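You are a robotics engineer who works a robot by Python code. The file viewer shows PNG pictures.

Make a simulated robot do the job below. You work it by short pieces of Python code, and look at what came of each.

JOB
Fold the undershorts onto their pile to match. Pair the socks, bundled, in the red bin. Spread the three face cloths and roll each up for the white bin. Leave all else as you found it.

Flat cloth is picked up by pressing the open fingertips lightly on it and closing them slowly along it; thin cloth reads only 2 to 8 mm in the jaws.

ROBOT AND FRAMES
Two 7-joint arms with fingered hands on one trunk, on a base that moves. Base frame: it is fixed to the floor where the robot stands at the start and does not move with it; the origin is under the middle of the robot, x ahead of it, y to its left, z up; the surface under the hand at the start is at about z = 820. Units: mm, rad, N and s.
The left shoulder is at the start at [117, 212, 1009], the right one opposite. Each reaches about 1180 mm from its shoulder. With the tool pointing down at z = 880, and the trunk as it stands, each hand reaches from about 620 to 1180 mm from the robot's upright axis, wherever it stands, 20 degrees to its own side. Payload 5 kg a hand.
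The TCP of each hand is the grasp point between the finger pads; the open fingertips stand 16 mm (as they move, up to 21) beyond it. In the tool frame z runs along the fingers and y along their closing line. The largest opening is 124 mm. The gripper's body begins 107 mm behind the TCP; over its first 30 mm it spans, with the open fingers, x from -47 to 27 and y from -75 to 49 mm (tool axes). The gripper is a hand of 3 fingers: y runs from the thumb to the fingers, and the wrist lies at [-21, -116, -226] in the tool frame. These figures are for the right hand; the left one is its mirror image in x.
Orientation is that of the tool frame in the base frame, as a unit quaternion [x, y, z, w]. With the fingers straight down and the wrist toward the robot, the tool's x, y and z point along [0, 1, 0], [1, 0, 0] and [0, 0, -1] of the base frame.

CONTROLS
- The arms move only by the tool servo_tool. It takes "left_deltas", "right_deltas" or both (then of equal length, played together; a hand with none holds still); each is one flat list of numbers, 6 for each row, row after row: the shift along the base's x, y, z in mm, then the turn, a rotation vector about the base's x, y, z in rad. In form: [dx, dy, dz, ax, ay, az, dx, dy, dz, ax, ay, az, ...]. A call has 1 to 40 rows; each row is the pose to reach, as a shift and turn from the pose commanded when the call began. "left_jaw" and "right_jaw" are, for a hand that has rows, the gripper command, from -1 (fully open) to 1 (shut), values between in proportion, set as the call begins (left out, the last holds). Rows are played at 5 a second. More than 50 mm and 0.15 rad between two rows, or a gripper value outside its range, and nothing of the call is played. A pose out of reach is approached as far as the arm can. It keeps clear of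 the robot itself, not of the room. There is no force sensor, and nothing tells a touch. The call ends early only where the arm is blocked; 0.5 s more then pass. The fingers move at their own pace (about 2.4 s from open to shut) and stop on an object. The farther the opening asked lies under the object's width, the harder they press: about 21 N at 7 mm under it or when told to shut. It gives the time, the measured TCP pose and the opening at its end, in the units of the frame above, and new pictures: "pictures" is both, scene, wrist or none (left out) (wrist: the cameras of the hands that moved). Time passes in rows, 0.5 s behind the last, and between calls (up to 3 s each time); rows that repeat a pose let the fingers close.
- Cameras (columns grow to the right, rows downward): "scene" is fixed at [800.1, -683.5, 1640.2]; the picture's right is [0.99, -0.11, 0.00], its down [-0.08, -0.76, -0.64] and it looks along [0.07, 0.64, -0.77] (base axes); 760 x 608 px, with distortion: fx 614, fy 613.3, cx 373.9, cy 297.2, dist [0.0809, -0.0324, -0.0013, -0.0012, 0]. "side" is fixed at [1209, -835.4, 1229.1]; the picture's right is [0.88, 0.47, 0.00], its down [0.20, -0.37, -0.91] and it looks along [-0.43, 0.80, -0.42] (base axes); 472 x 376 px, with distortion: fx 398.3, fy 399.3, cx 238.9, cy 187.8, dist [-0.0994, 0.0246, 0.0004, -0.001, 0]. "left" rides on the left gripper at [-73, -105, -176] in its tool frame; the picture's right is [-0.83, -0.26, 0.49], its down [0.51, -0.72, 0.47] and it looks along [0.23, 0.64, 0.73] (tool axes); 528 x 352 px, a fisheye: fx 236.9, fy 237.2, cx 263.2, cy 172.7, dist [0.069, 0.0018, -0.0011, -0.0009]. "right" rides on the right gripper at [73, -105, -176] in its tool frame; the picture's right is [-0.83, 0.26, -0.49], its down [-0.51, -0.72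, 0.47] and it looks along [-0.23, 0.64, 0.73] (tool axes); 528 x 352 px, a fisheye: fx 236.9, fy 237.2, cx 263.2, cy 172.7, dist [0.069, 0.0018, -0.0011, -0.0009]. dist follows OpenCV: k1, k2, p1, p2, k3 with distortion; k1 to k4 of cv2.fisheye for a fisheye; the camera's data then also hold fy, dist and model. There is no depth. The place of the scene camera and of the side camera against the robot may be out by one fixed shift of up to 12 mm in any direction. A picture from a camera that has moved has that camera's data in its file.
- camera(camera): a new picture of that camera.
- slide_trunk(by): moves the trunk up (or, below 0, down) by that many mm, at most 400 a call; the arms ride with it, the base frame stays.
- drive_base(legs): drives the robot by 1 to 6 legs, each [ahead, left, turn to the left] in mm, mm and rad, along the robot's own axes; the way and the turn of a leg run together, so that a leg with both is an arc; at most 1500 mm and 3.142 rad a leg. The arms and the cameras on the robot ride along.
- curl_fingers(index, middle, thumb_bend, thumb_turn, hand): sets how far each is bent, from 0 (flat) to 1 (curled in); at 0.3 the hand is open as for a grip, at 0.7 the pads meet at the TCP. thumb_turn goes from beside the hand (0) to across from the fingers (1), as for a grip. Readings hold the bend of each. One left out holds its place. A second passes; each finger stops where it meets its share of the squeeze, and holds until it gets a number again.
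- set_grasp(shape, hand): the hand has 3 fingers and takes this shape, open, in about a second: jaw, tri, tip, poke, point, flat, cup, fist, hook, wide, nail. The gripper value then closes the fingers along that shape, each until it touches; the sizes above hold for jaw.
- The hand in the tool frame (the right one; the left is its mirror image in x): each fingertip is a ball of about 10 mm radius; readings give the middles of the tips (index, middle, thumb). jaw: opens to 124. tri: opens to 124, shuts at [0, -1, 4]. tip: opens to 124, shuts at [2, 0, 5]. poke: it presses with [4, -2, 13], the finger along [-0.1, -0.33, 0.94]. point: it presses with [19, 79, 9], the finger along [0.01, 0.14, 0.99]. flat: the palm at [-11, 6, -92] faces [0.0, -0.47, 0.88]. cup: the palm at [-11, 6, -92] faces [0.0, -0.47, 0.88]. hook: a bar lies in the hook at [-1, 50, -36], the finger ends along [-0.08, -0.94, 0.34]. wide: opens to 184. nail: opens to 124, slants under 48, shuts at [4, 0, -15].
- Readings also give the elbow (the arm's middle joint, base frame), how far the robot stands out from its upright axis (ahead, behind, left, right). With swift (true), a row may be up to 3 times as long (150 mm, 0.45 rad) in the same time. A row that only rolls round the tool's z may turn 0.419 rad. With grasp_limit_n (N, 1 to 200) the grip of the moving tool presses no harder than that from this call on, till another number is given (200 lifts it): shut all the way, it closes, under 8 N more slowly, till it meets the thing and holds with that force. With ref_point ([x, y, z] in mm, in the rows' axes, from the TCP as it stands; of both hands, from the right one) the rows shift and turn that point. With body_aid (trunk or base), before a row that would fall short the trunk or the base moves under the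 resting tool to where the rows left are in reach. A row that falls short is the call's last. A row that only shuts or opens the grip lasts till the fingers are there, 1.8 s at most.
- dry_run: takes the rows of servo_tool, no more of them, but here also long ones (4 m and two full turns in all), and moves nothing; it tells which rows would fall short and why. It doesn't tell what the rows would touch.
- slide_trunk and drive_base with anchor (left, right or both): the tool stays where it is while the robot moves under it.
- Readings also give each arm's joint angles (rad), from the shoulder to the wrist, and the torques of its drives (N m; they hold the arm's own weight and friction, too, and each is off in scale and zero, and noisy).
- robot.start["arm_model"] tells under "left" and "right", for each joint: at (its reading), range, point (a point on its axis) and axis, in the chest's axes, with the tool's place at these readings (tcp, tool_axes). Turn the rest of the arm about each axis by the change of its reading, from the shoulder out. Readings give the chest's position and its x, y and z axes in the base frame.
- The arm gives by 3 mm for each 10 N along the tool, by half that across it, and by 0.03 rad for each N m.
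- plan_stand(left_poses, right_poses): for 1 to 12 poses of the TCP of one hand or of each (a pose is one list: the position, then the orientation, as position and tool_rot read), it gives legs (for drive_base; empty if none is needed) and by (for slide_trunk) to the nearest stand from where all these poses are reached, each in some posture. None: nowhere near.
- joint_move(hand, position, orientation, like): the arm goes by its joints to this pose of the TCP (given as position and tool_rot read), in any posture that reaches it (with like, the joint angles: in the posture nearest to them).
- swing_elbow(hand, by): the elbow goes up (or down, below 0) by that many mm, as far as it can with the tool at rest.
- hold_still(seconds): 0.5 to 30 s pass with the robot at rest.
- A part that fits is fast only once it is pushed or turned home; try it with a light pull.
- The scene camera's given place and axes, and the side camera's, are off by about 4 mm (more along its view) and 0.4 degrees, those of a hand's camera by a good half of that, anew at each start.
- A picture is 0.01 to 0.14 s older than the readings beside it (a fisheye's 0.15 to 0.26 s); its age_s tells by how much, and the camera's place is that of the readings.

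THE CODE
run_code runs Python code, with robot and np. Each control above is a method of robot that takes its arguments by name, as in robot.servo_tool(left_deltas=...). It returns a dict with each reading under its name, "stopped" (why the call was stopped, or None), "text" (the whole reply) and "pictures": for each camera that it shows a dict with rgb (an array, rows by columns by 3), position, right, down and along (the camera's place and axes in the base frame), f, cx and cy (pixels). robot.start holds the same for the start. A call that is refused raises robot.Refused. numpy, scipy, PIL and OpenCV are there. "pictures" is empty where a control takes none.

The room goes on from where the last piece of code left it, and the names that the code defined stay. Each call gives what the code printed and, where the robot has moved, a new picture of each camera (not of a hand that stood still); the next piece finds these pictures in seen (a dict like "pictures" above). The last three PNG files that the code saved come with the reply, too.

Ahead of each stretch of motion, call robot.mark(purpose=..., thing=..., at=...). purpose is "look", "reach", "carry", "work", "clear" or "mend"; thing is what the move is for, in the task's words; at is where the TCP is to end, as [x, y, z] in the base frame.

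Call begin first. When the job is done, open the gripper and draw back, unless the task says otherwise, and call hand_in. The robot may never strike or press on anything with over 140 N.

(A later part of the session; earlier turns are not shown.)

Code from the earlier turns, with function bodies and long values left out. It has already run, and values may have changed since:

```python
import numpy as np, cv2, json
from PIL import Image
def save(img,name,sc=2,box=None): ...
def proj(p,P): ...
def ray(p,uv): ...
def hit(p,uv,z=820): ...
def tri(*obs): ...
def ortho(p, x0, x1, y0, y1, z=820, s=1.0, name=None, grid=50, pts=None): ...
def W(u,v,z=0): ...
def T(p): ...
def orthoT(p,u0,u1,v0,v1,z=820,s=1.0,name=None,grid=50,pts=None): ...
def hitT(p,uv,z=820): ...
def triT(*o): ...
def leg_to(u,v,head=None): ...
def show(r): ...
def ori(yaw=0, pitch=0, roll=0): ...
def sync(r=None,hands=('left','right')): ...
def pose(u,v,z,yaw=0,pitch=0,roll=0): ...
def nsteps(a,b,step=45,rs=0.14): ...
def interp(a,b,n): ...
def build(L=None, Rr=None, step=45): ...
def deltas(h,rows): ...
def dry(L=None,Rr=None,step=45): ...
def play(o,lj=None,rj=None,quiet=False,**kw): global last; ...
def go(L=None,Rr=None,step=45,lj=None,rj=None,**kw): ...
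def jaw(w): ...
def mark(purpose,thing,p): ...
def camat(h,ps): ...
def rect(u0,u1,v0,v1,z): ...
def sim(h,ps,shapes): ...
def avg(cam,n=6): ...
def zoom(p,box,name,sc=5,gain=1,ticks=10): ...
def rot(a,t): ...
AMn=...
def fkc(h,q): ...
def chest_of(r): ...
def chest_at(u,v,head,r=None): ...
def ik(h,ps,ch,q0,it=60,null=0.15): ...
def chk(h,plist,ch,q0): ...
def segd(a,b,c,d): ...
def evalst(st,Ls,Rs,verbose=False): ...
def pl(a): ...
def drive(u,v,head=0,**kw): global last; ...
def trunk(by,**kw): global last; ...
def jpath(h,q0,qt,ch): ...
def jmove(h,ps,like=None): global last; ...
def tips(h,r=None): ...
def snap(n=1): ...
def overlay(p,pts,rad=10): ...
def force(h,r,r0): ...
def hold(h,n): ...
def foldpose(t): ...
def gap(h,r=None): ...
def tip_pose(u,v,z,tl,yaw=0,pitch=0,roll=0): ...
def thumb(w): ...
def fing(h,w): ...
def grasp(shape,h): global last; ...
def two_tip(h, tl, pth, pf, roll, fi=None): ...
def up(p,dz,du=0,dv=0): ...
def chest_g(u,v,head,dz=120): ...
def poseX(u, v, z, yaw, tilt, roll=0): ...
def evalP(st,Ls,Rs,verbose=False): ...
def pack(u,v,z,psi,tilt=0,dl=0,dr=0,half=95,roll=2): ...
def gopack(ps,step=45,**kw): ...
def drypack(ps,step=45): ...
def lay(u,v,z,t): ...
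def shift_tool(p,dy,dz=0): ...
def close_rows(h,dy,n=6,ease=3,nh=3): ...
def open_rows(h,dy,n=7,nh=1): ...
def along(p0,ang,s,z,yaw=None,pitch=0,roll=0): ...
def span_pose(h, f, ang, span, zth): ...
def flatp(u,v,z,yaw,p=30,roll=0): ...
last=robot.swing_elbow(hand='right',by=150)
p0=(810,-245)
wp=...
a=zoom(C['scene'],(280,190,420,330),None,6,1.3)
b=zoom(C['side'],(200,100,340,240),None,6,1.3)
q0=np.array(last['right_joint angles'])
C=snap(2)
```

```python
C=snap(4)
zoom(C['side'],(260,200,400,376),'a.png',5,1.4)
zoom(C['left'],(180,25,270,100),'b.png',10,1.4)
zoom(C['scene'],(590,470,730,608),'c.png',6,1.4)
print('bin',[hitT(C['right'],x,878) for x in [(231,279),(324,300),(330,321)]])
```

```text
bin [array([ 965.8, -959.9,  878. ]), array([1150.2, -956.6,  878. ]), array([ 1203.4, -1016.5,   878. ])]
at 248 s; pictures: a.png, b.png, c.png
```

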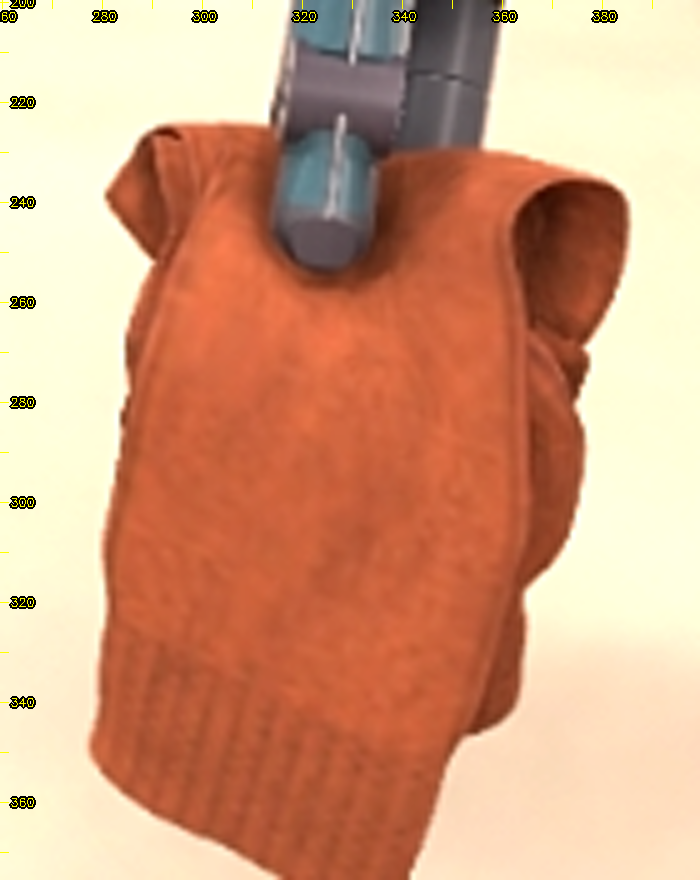

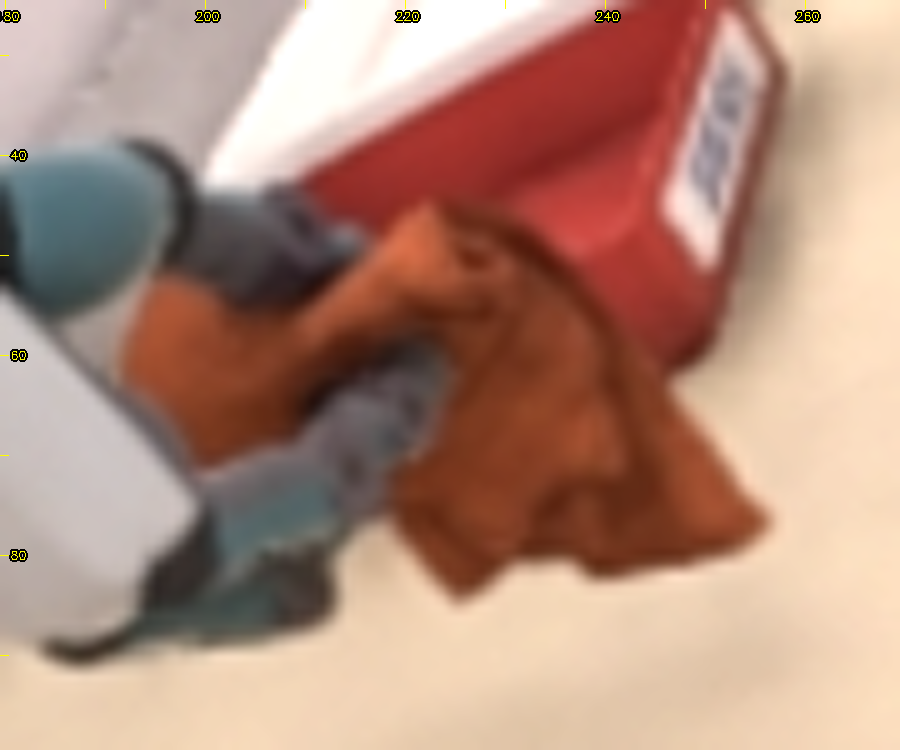

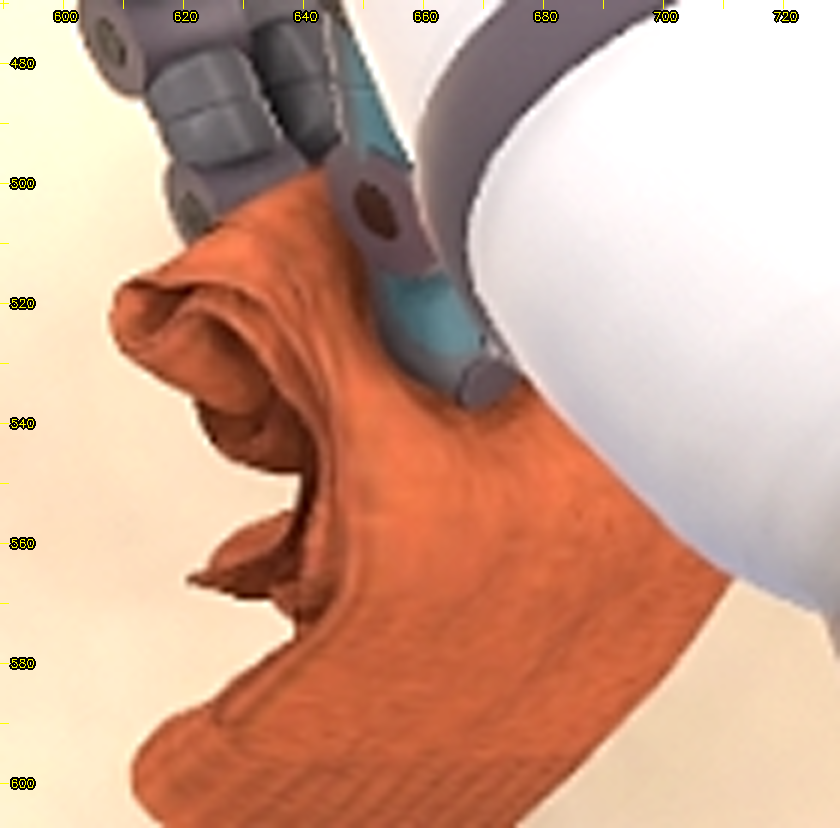

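```python
print('cuff corner',triT((C['side'],(277,350)),(C['left'],(256,77))), T(last['right_position']).round(0))
go(Rr=[pose(1040,-980,1000,84,-56),pose(1088,-1105,975,88,-55)],step=[45,35])
print(gap('right'))
C=snap(3)
zoom(C['right'],(0,0,528,352),'a.png',2,1.2)
orthoT(C['right'],900,1300,-1320,-920,878,2,'b.png',50)
```

```text
cuff corner (array([ 900.3, -808.7,  866.7]), [2.5, 2.5]) [ 940. -768.  984.]
t 250.6 stop None base [ 192. -781.] -0.009
  left [ 755.  -363.2 1001.5] w 66.3 j [2.271, 1.569, -1.461, 2.007, 2.082, -1.267, -0.716] elb [ 321.  -92. 1137.]
  right [ 1087.5 -1105.6   975.9] w 5.6 j [2.41, 0.459, -1.913, 1.035, 1.609, -1.655, -1.018] elb [  711. -1177.  1225.]
  err {'right': 1.2}
[27.8 33.7]
at 251 s; pictures: scene, right, side, a.png, b.png
```

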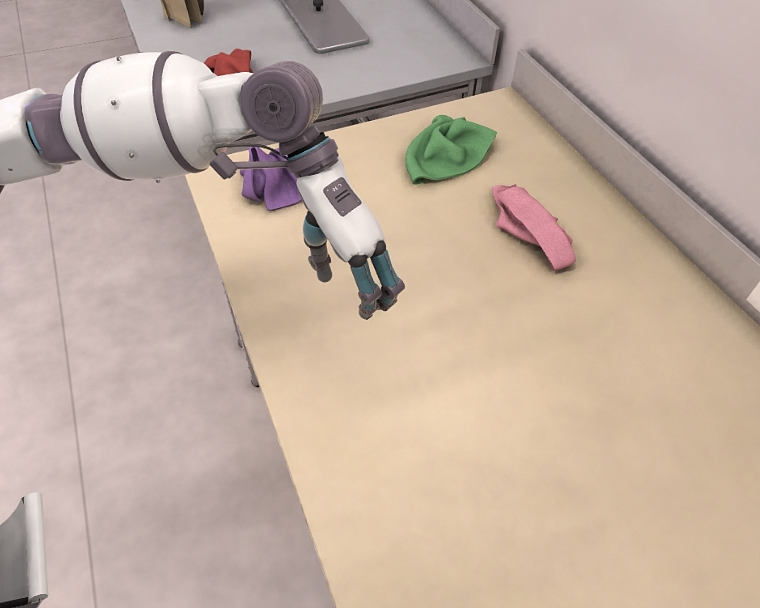

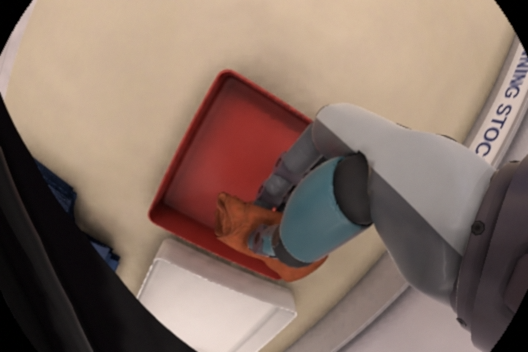

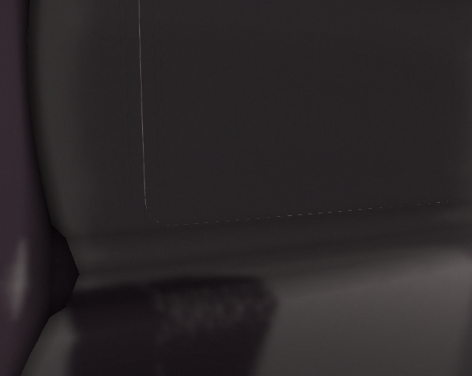

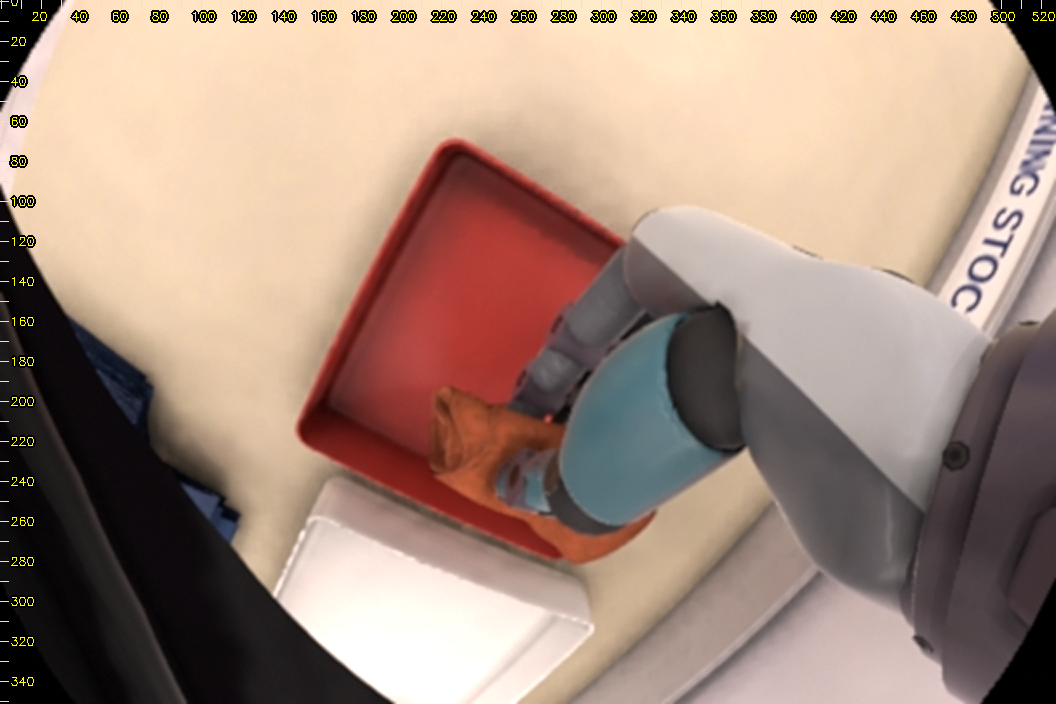

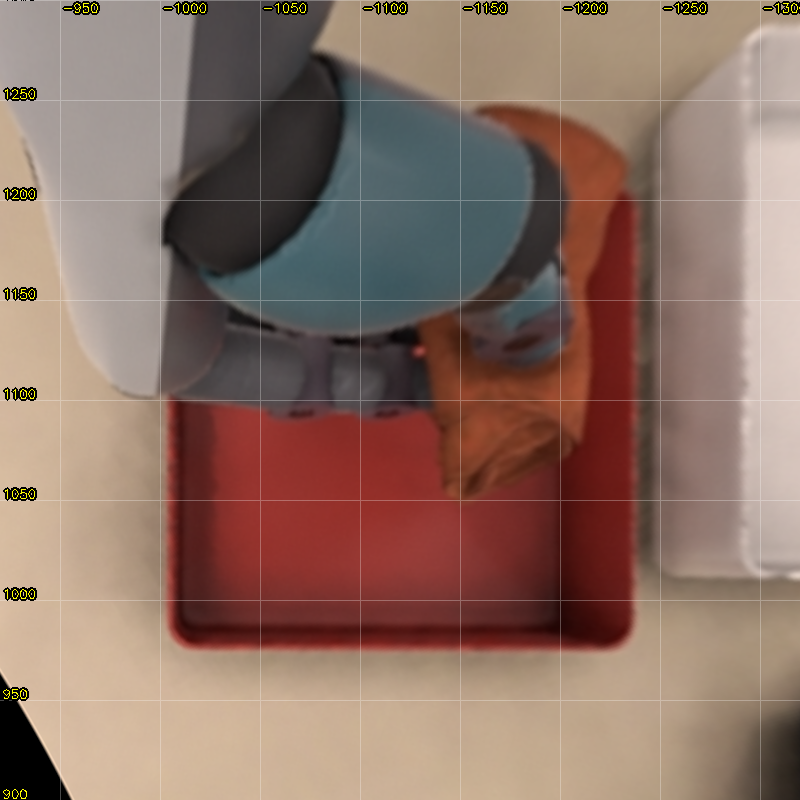

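```python
wp=[pose(1095,-1062,950,88,-56),pose(1095,-1075,934,88,-57),pose(1094,-1120,910,88,-58),pose(1093,-1160,888,88,-58),pose(1093,-1163,876,88,-59),pose(1093,-1152,867,88,-60)]
go(Rr=wp,step=[25,14,16,16,10,10])
print(gap('right'))
C=snap(3)
zoom(C['right'],(100,50,400,352),'a.png',3,1.4)
zoom(C['left'],(170,0,290,100),'b.png',8,1.3)
```

```text
t 256.9 stop None base [ 192. -781.] -0.009
  left [ 755.3 -363.7 1001.5] w 66.3 j [2.267, 1.569, -1.463, 2.007, 2.08, -1.265, -0.717] elb [ 321.  -90. 1137.]
  right [ 1092.5 -1151.6   869. ] w 5.9 j [2.293, 0.468, -1.988, 1.007, 1.518, -1.543, -1.014] elb [  718. -1179.  1172.]
  err {'right': 2.1}
[27.8 33.7]
at 257 s; pictures: scene, right, side, a.png, b.png
```

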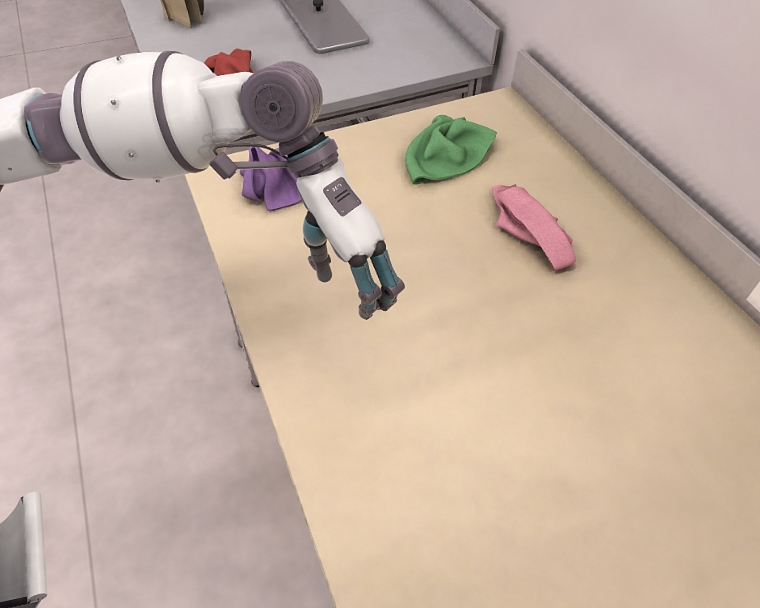

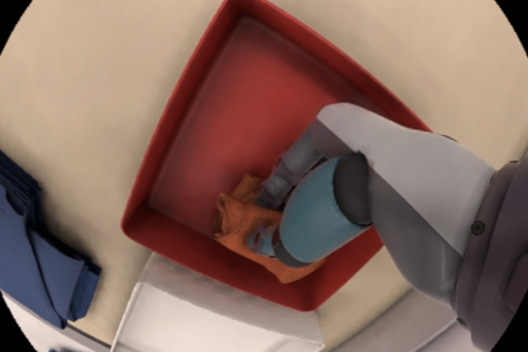

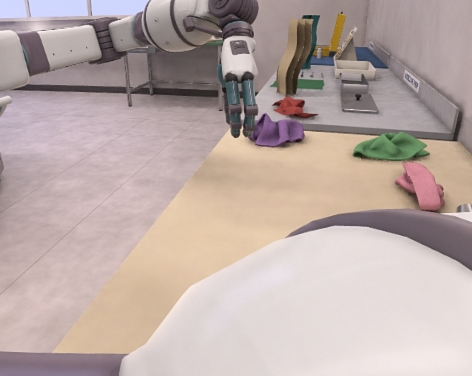

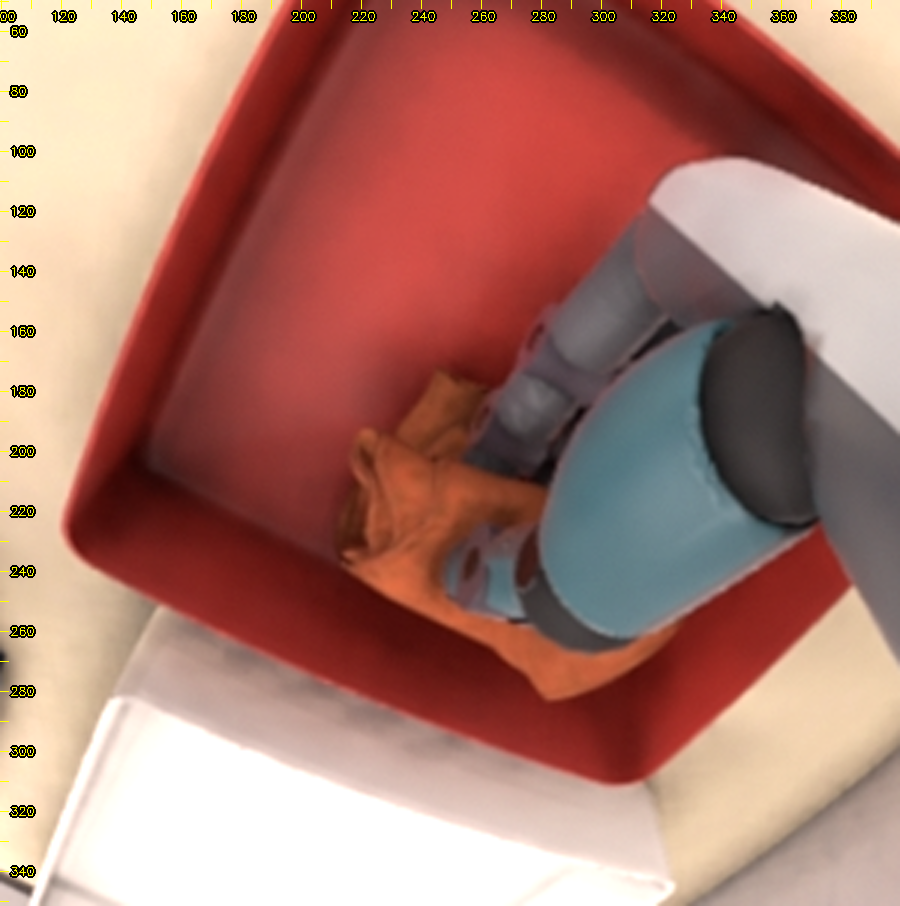

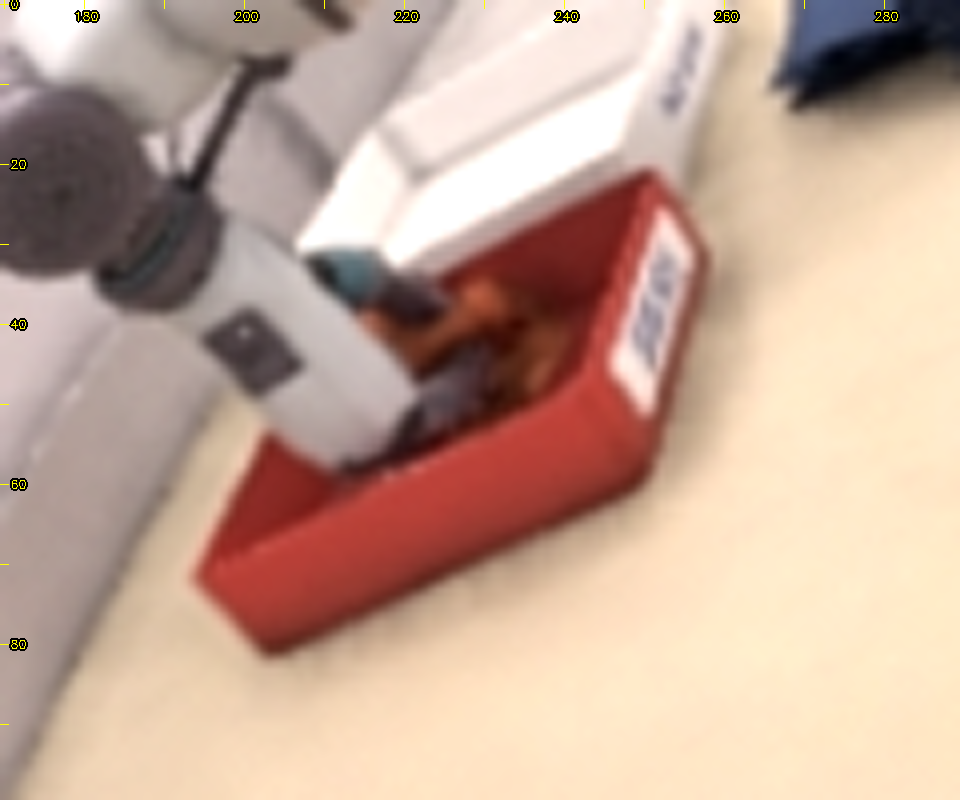

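```python
mark('clear','socks',pose(1070,-1075,1000))
play({'right':hold('right',3)},rj=jaw(30),quiet=True)
go(Rr=[pose(1093,-1130,870,88,-54),pose(1093,-1102,877,88,-46),pose(1090,-1085,915,88,-40),pose(1070,-1075,1000,88,-30)],step=[12,12,20,35])
C=snap(4)
zoom(C['right'],(130,100,380,352),'a.png',4,1.5)
zoom(C['left'],(170,0,290,100),'b.png',8,1.3)
```

```text
t 261.6 stop None base [ 192. -781.] -0.009
  left [ 755.1 -363.5 1001.7] w 66.3 j [2.272, 1.569, -1.459, 2.007, 2.082, -1.271, -0.716] elb [ 322.  -91. 1136.]
  right [ 1068.7 -1074.6  1001.3] w 29.9 j [2.396, 0.599, -1.721, 1.094, 1.857, -1.578, -1.054] elb [  681. -1234.  1218.]
  err {'right': 1.9}
at 262 s; pictures: scene, right, side, a.png, b.png
```

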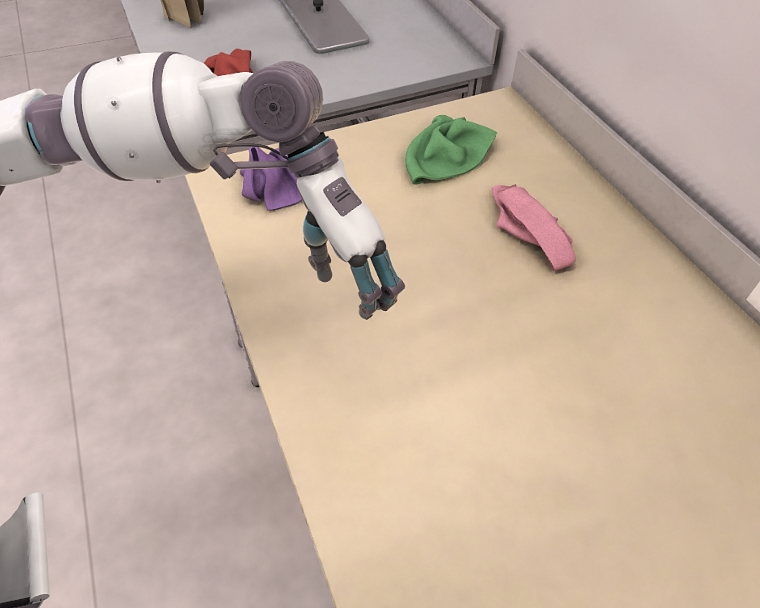

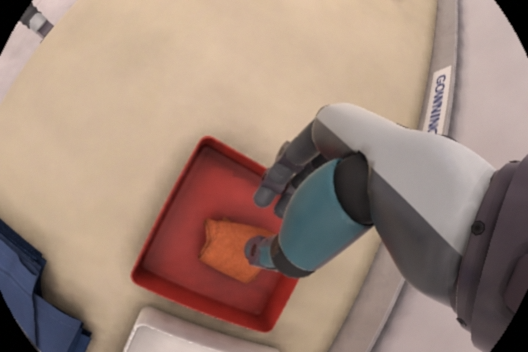

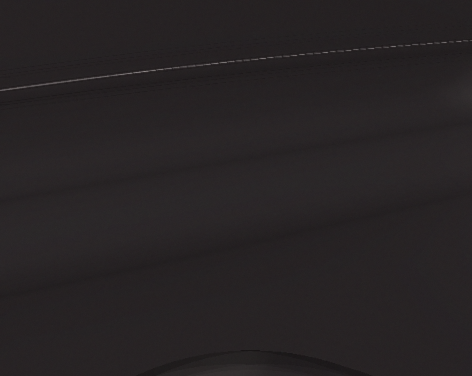

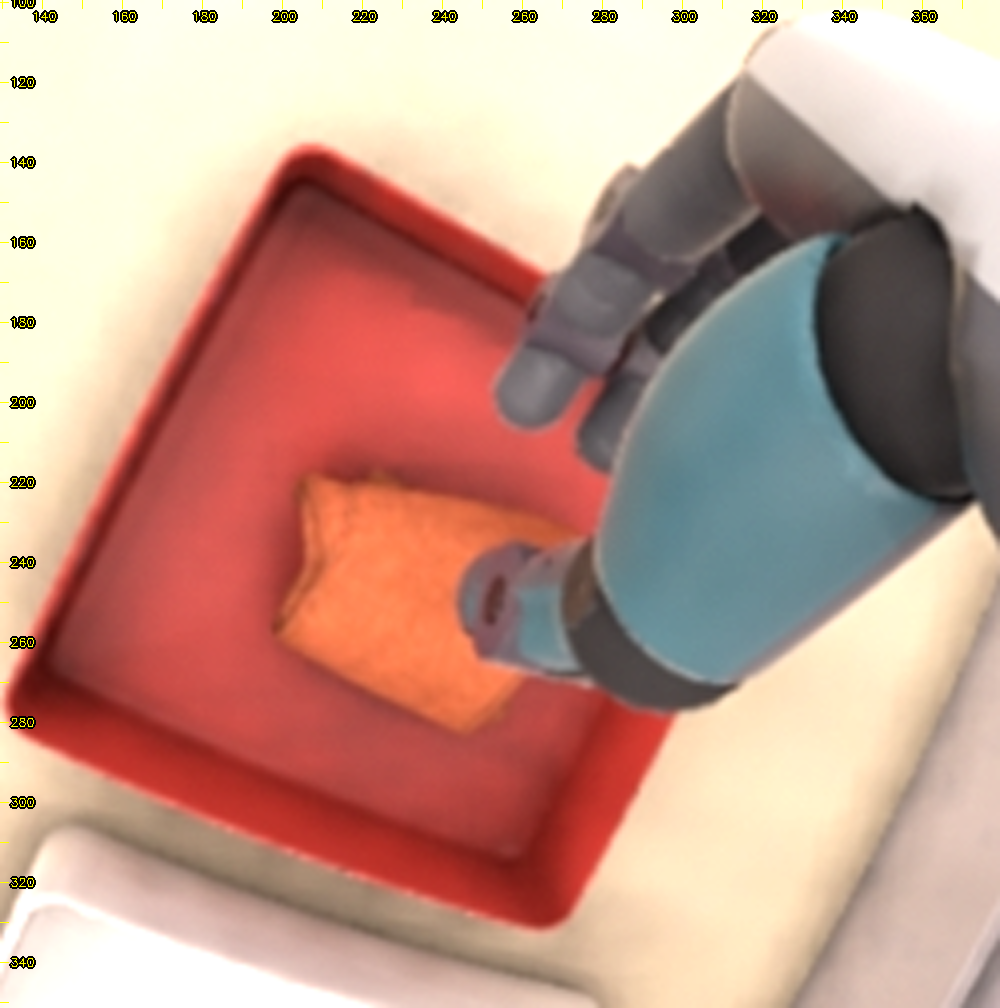

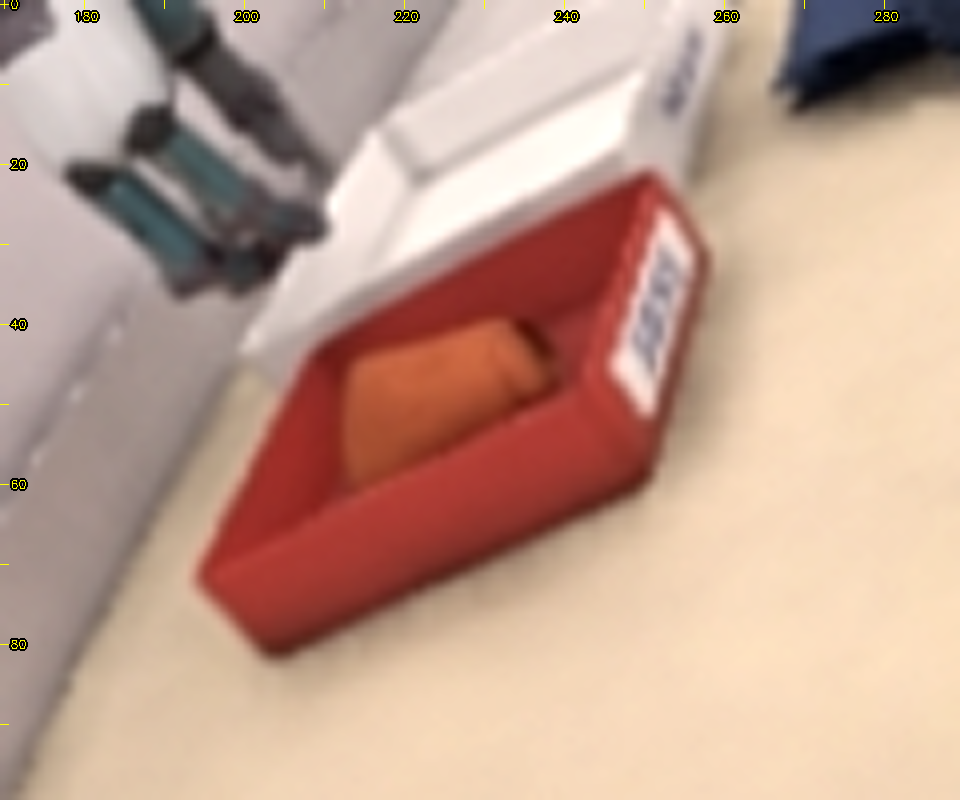

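```python
C=snap(8)
zoom(C['scene'],(395,100,510,195),'a.png',10,1.15)
zoom(C['scene'],(480,175,590,280),'b.png',10,1.15)
for h in('left','right'): print(h,AMn[h]['rng'].round(2).tolist())
```

```text
left [[-1.15, 2.97], [-0.4, 2.57], [-2.57, 2.57], [0.03, 2.51], [-2.86, 2.86], [-2.01, 2.01], [-3.0, 3.0]]
right [[-1.15, 2.97], [-0.4, 2.57], [-2.57, 2.57], [0.03, 2.51], [-2.86, 2.86], [-2.01, 2.01], [-3.0, 3.0]]
at 262 s; pictures: a.png, b.png
```

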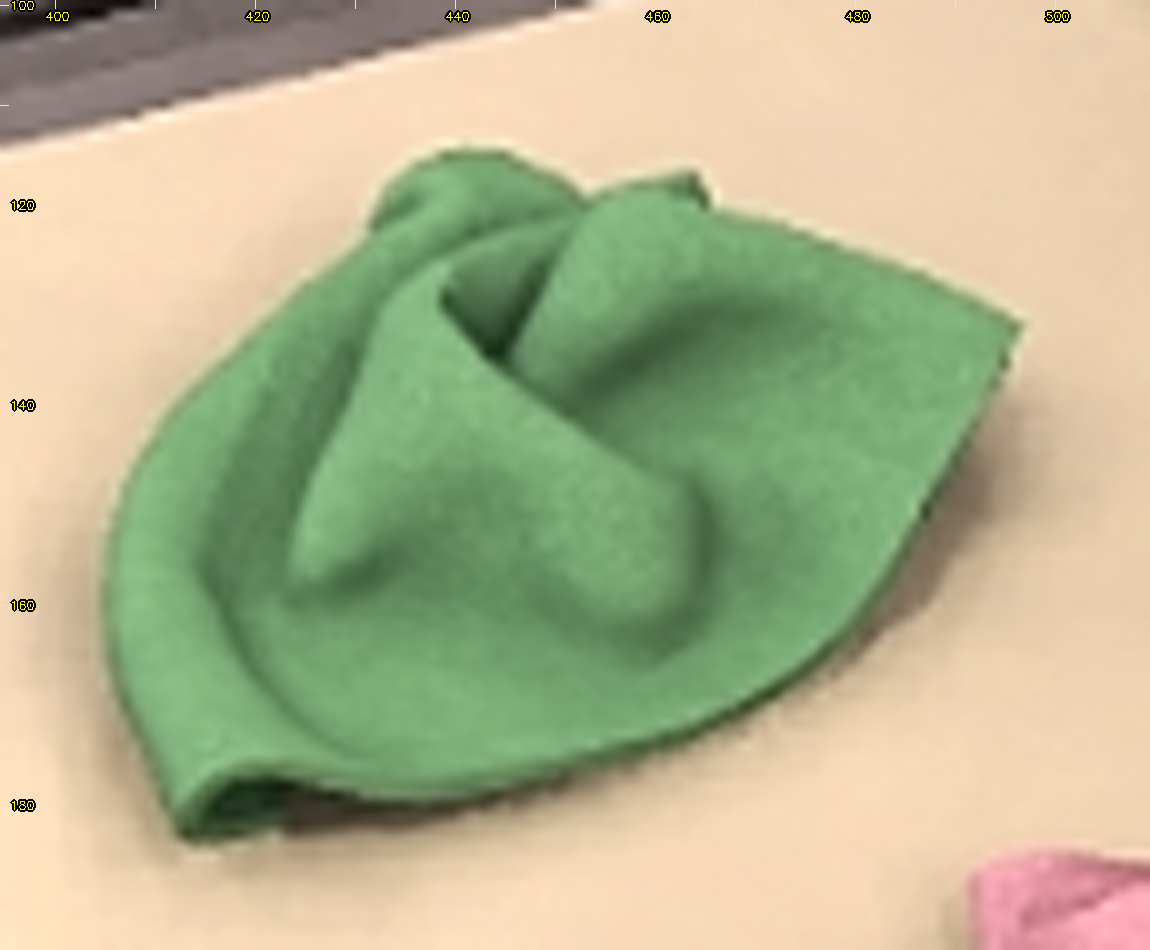

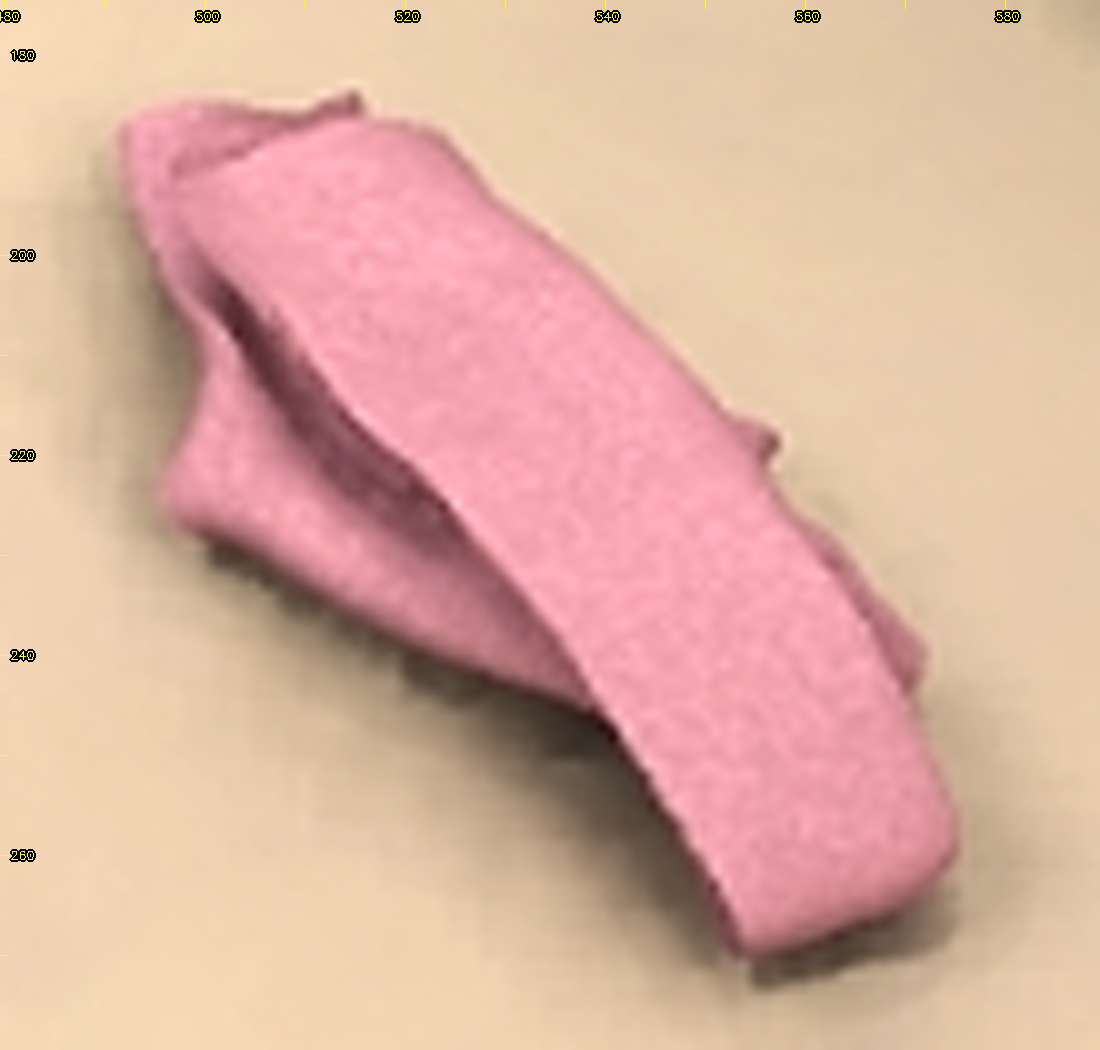

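```python
C0=C
mark('reach','pink face cloth',pose(1020,-190,1000))
Lp=pose(985,-660,1010,0,15); Rp=pose(985,-900,1010,0,15)
r=dry([Lp],[Rp])
go([Lp],[Rp],lj=jaw(50),rj=jaw(50))
C1=snap(6)
zoom(C1['scene'],(225,125,340,225),'a.png',9,1.15)
zoom(C1['side'],(340,115,460,225),'b.png',9,1.15)
drive(190,-200,0)
C=snap(4)
im=np.vstack([zoom(C['left'],(0,0,528,352),None,2,1.2),zoom(C['right'],(0,0,528,352),None,2,1.2)]); Image.fromarray(im).save('c.png')
```

```text
every row is in reach
left fingertips at the last pose, as now bent (base frame): [[1174.0, -348.0, 1016.0], [1167.0, -325.0, 1016.0], [1091.0, -364.0, 994.0]]
right fingertips at the last pose, as now bent (base frame): [[1221.0, -569.0, 1013.0], [1229.0, -592.0, 1013.0], [1177.0, -591.0, 1002.0]]
t 265.0 stop None base [ 192. -781.] -0.009
  left [ 982.9 -659.2 1010.3] w 48.2 j [2.258, 0.846, -1.531, 2.053, 0.813, -1.339, 1.297] elb [ 629. -237. 1162.]
  right [ 984.2 -899.7 1012.3] w 49.2 j [2.44, 0.817, -1.747, 2.04, 0.862, -1.239, 1.386] elb [  619. -1319.  1219.]
  err {'left': 2.3, 'right': 2.5}
t 271.0 stop None base [ 187. -200.] 0.006
  left [ 978.8  -73.4 1010.5] w 48.2 j [2.258, 0.846, -1.531, 2.053, 0.813, -1.339, 1.295] elb [ 616.  343. 1166.]
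  right [ 982.6 -315.4 1012.3] w 49.2 j [2.44, 0.817, -1.745, 2.04, 0.864, -1.239, 1.384] elb [ 621. -733. 1218.]
at 271 s; pictures: scene, right, left, side, a.png, b.png, c.png
```

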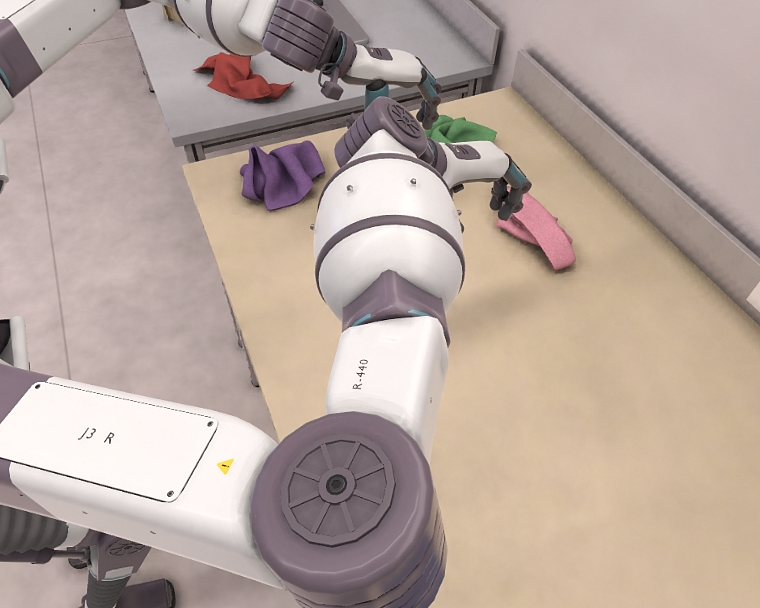

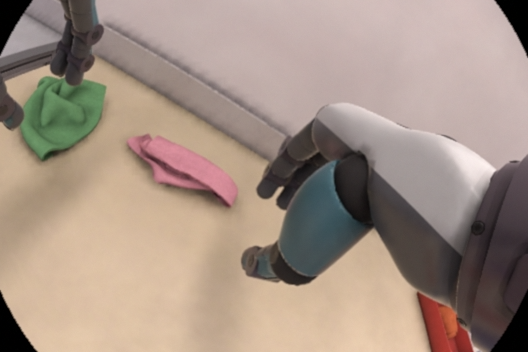

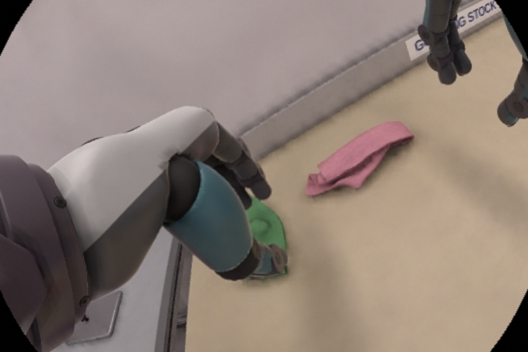

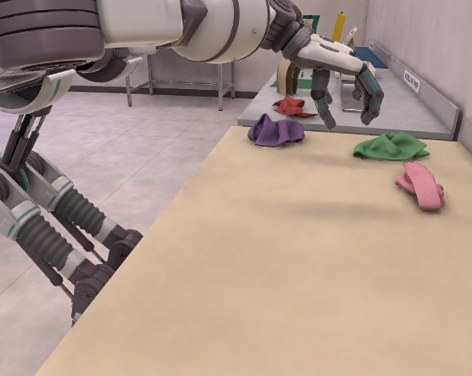

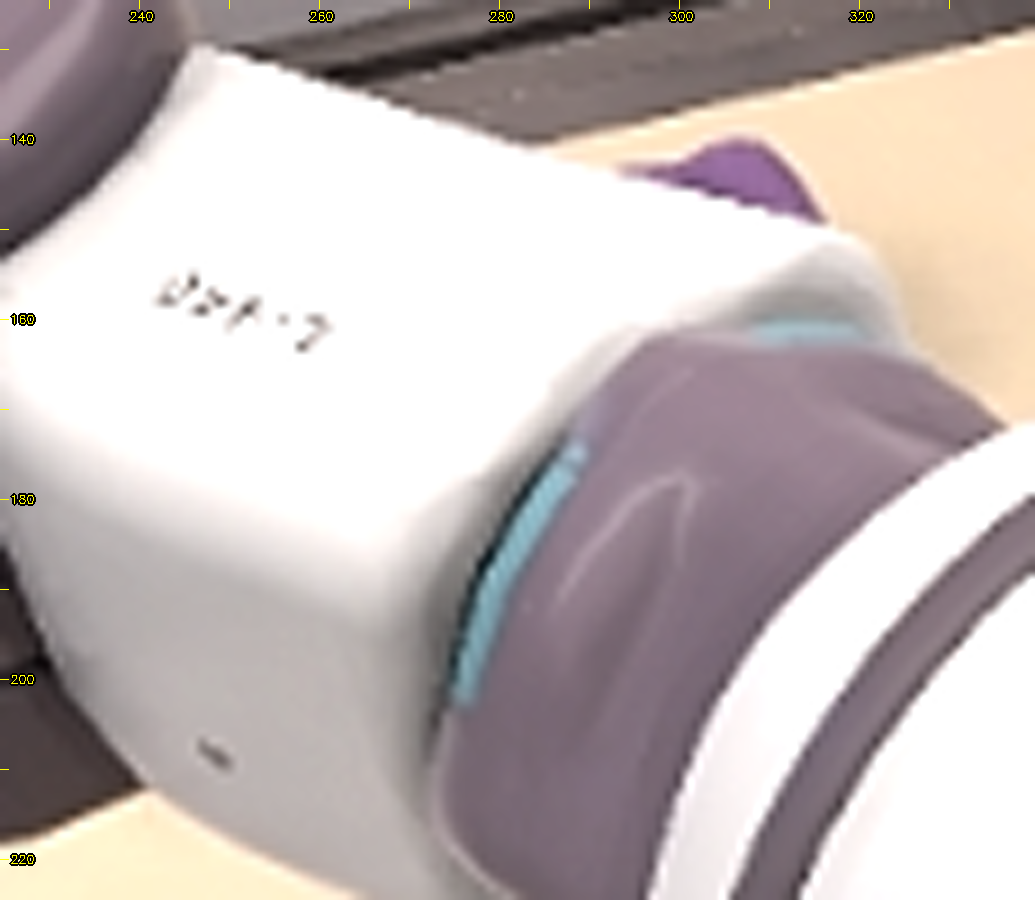

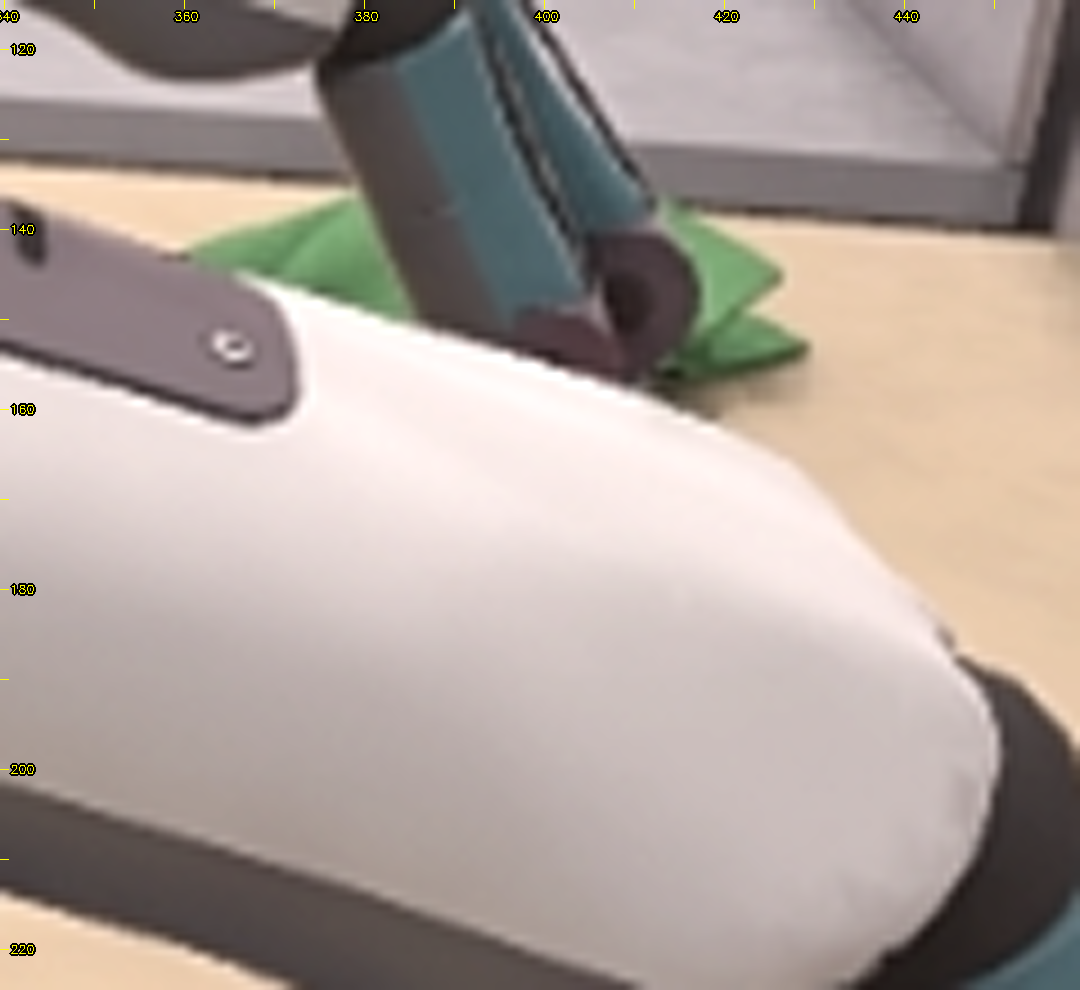

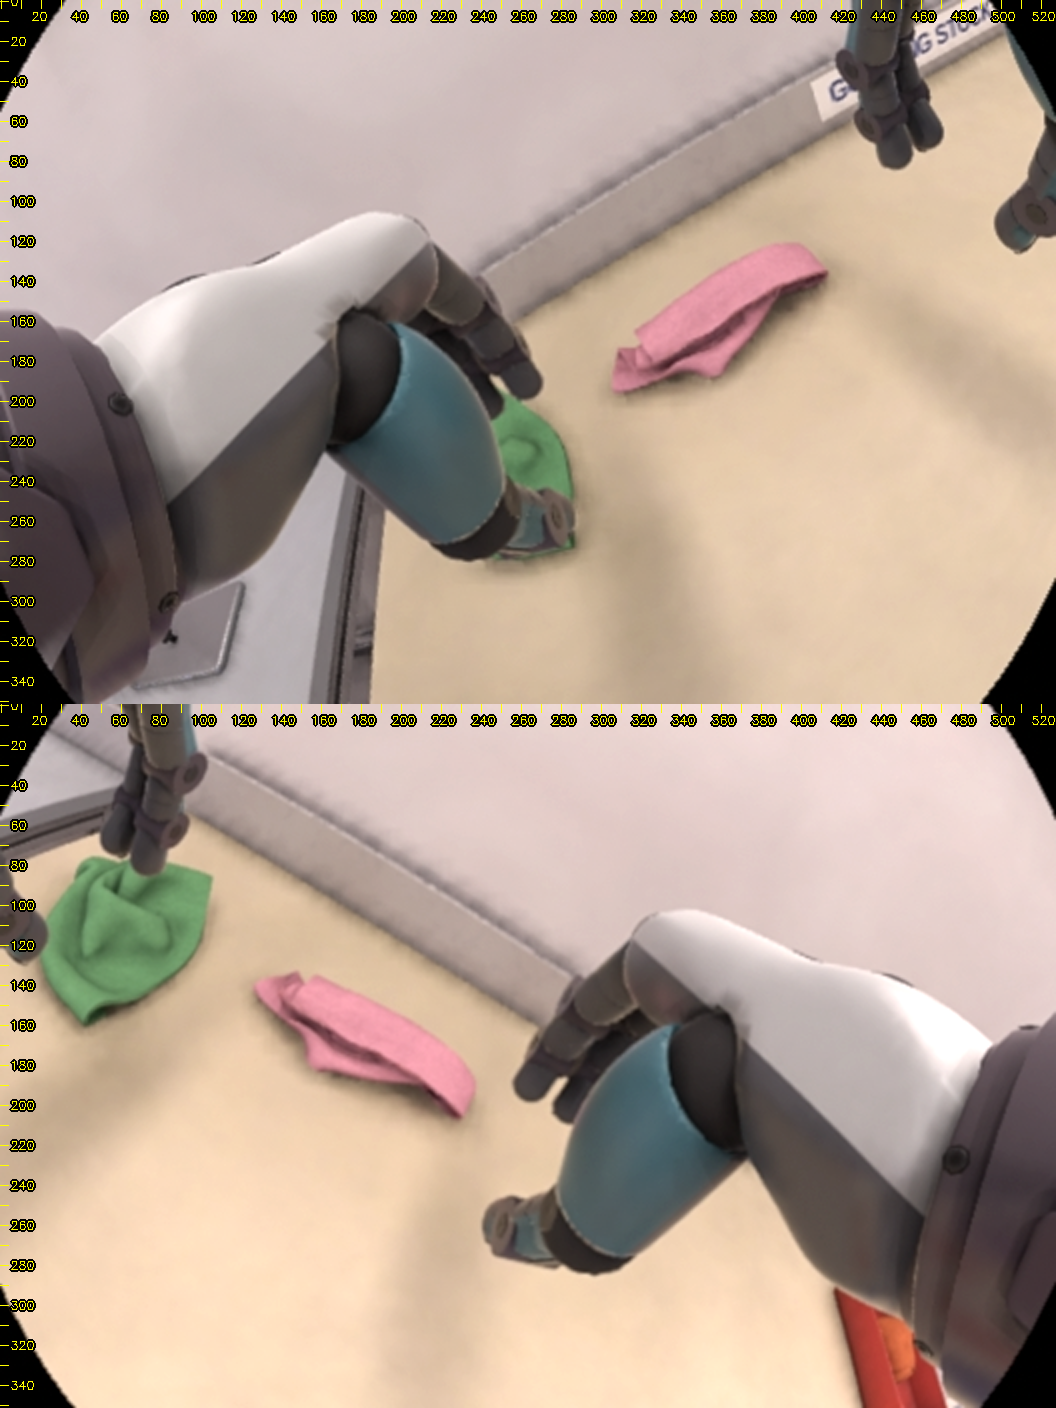

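```python
C=snap(10)
zoom(C['left'],(298,110,422,205),'a.png',10,1.3)
zoom(C['right'],(120,122,244,217),'b.png',10,1.3)
zoom(C['side'],(385,150,455,220),'c.png',14,1.2)
```

```text
at 271 s; pictures: a.png, b.png, c.png
```

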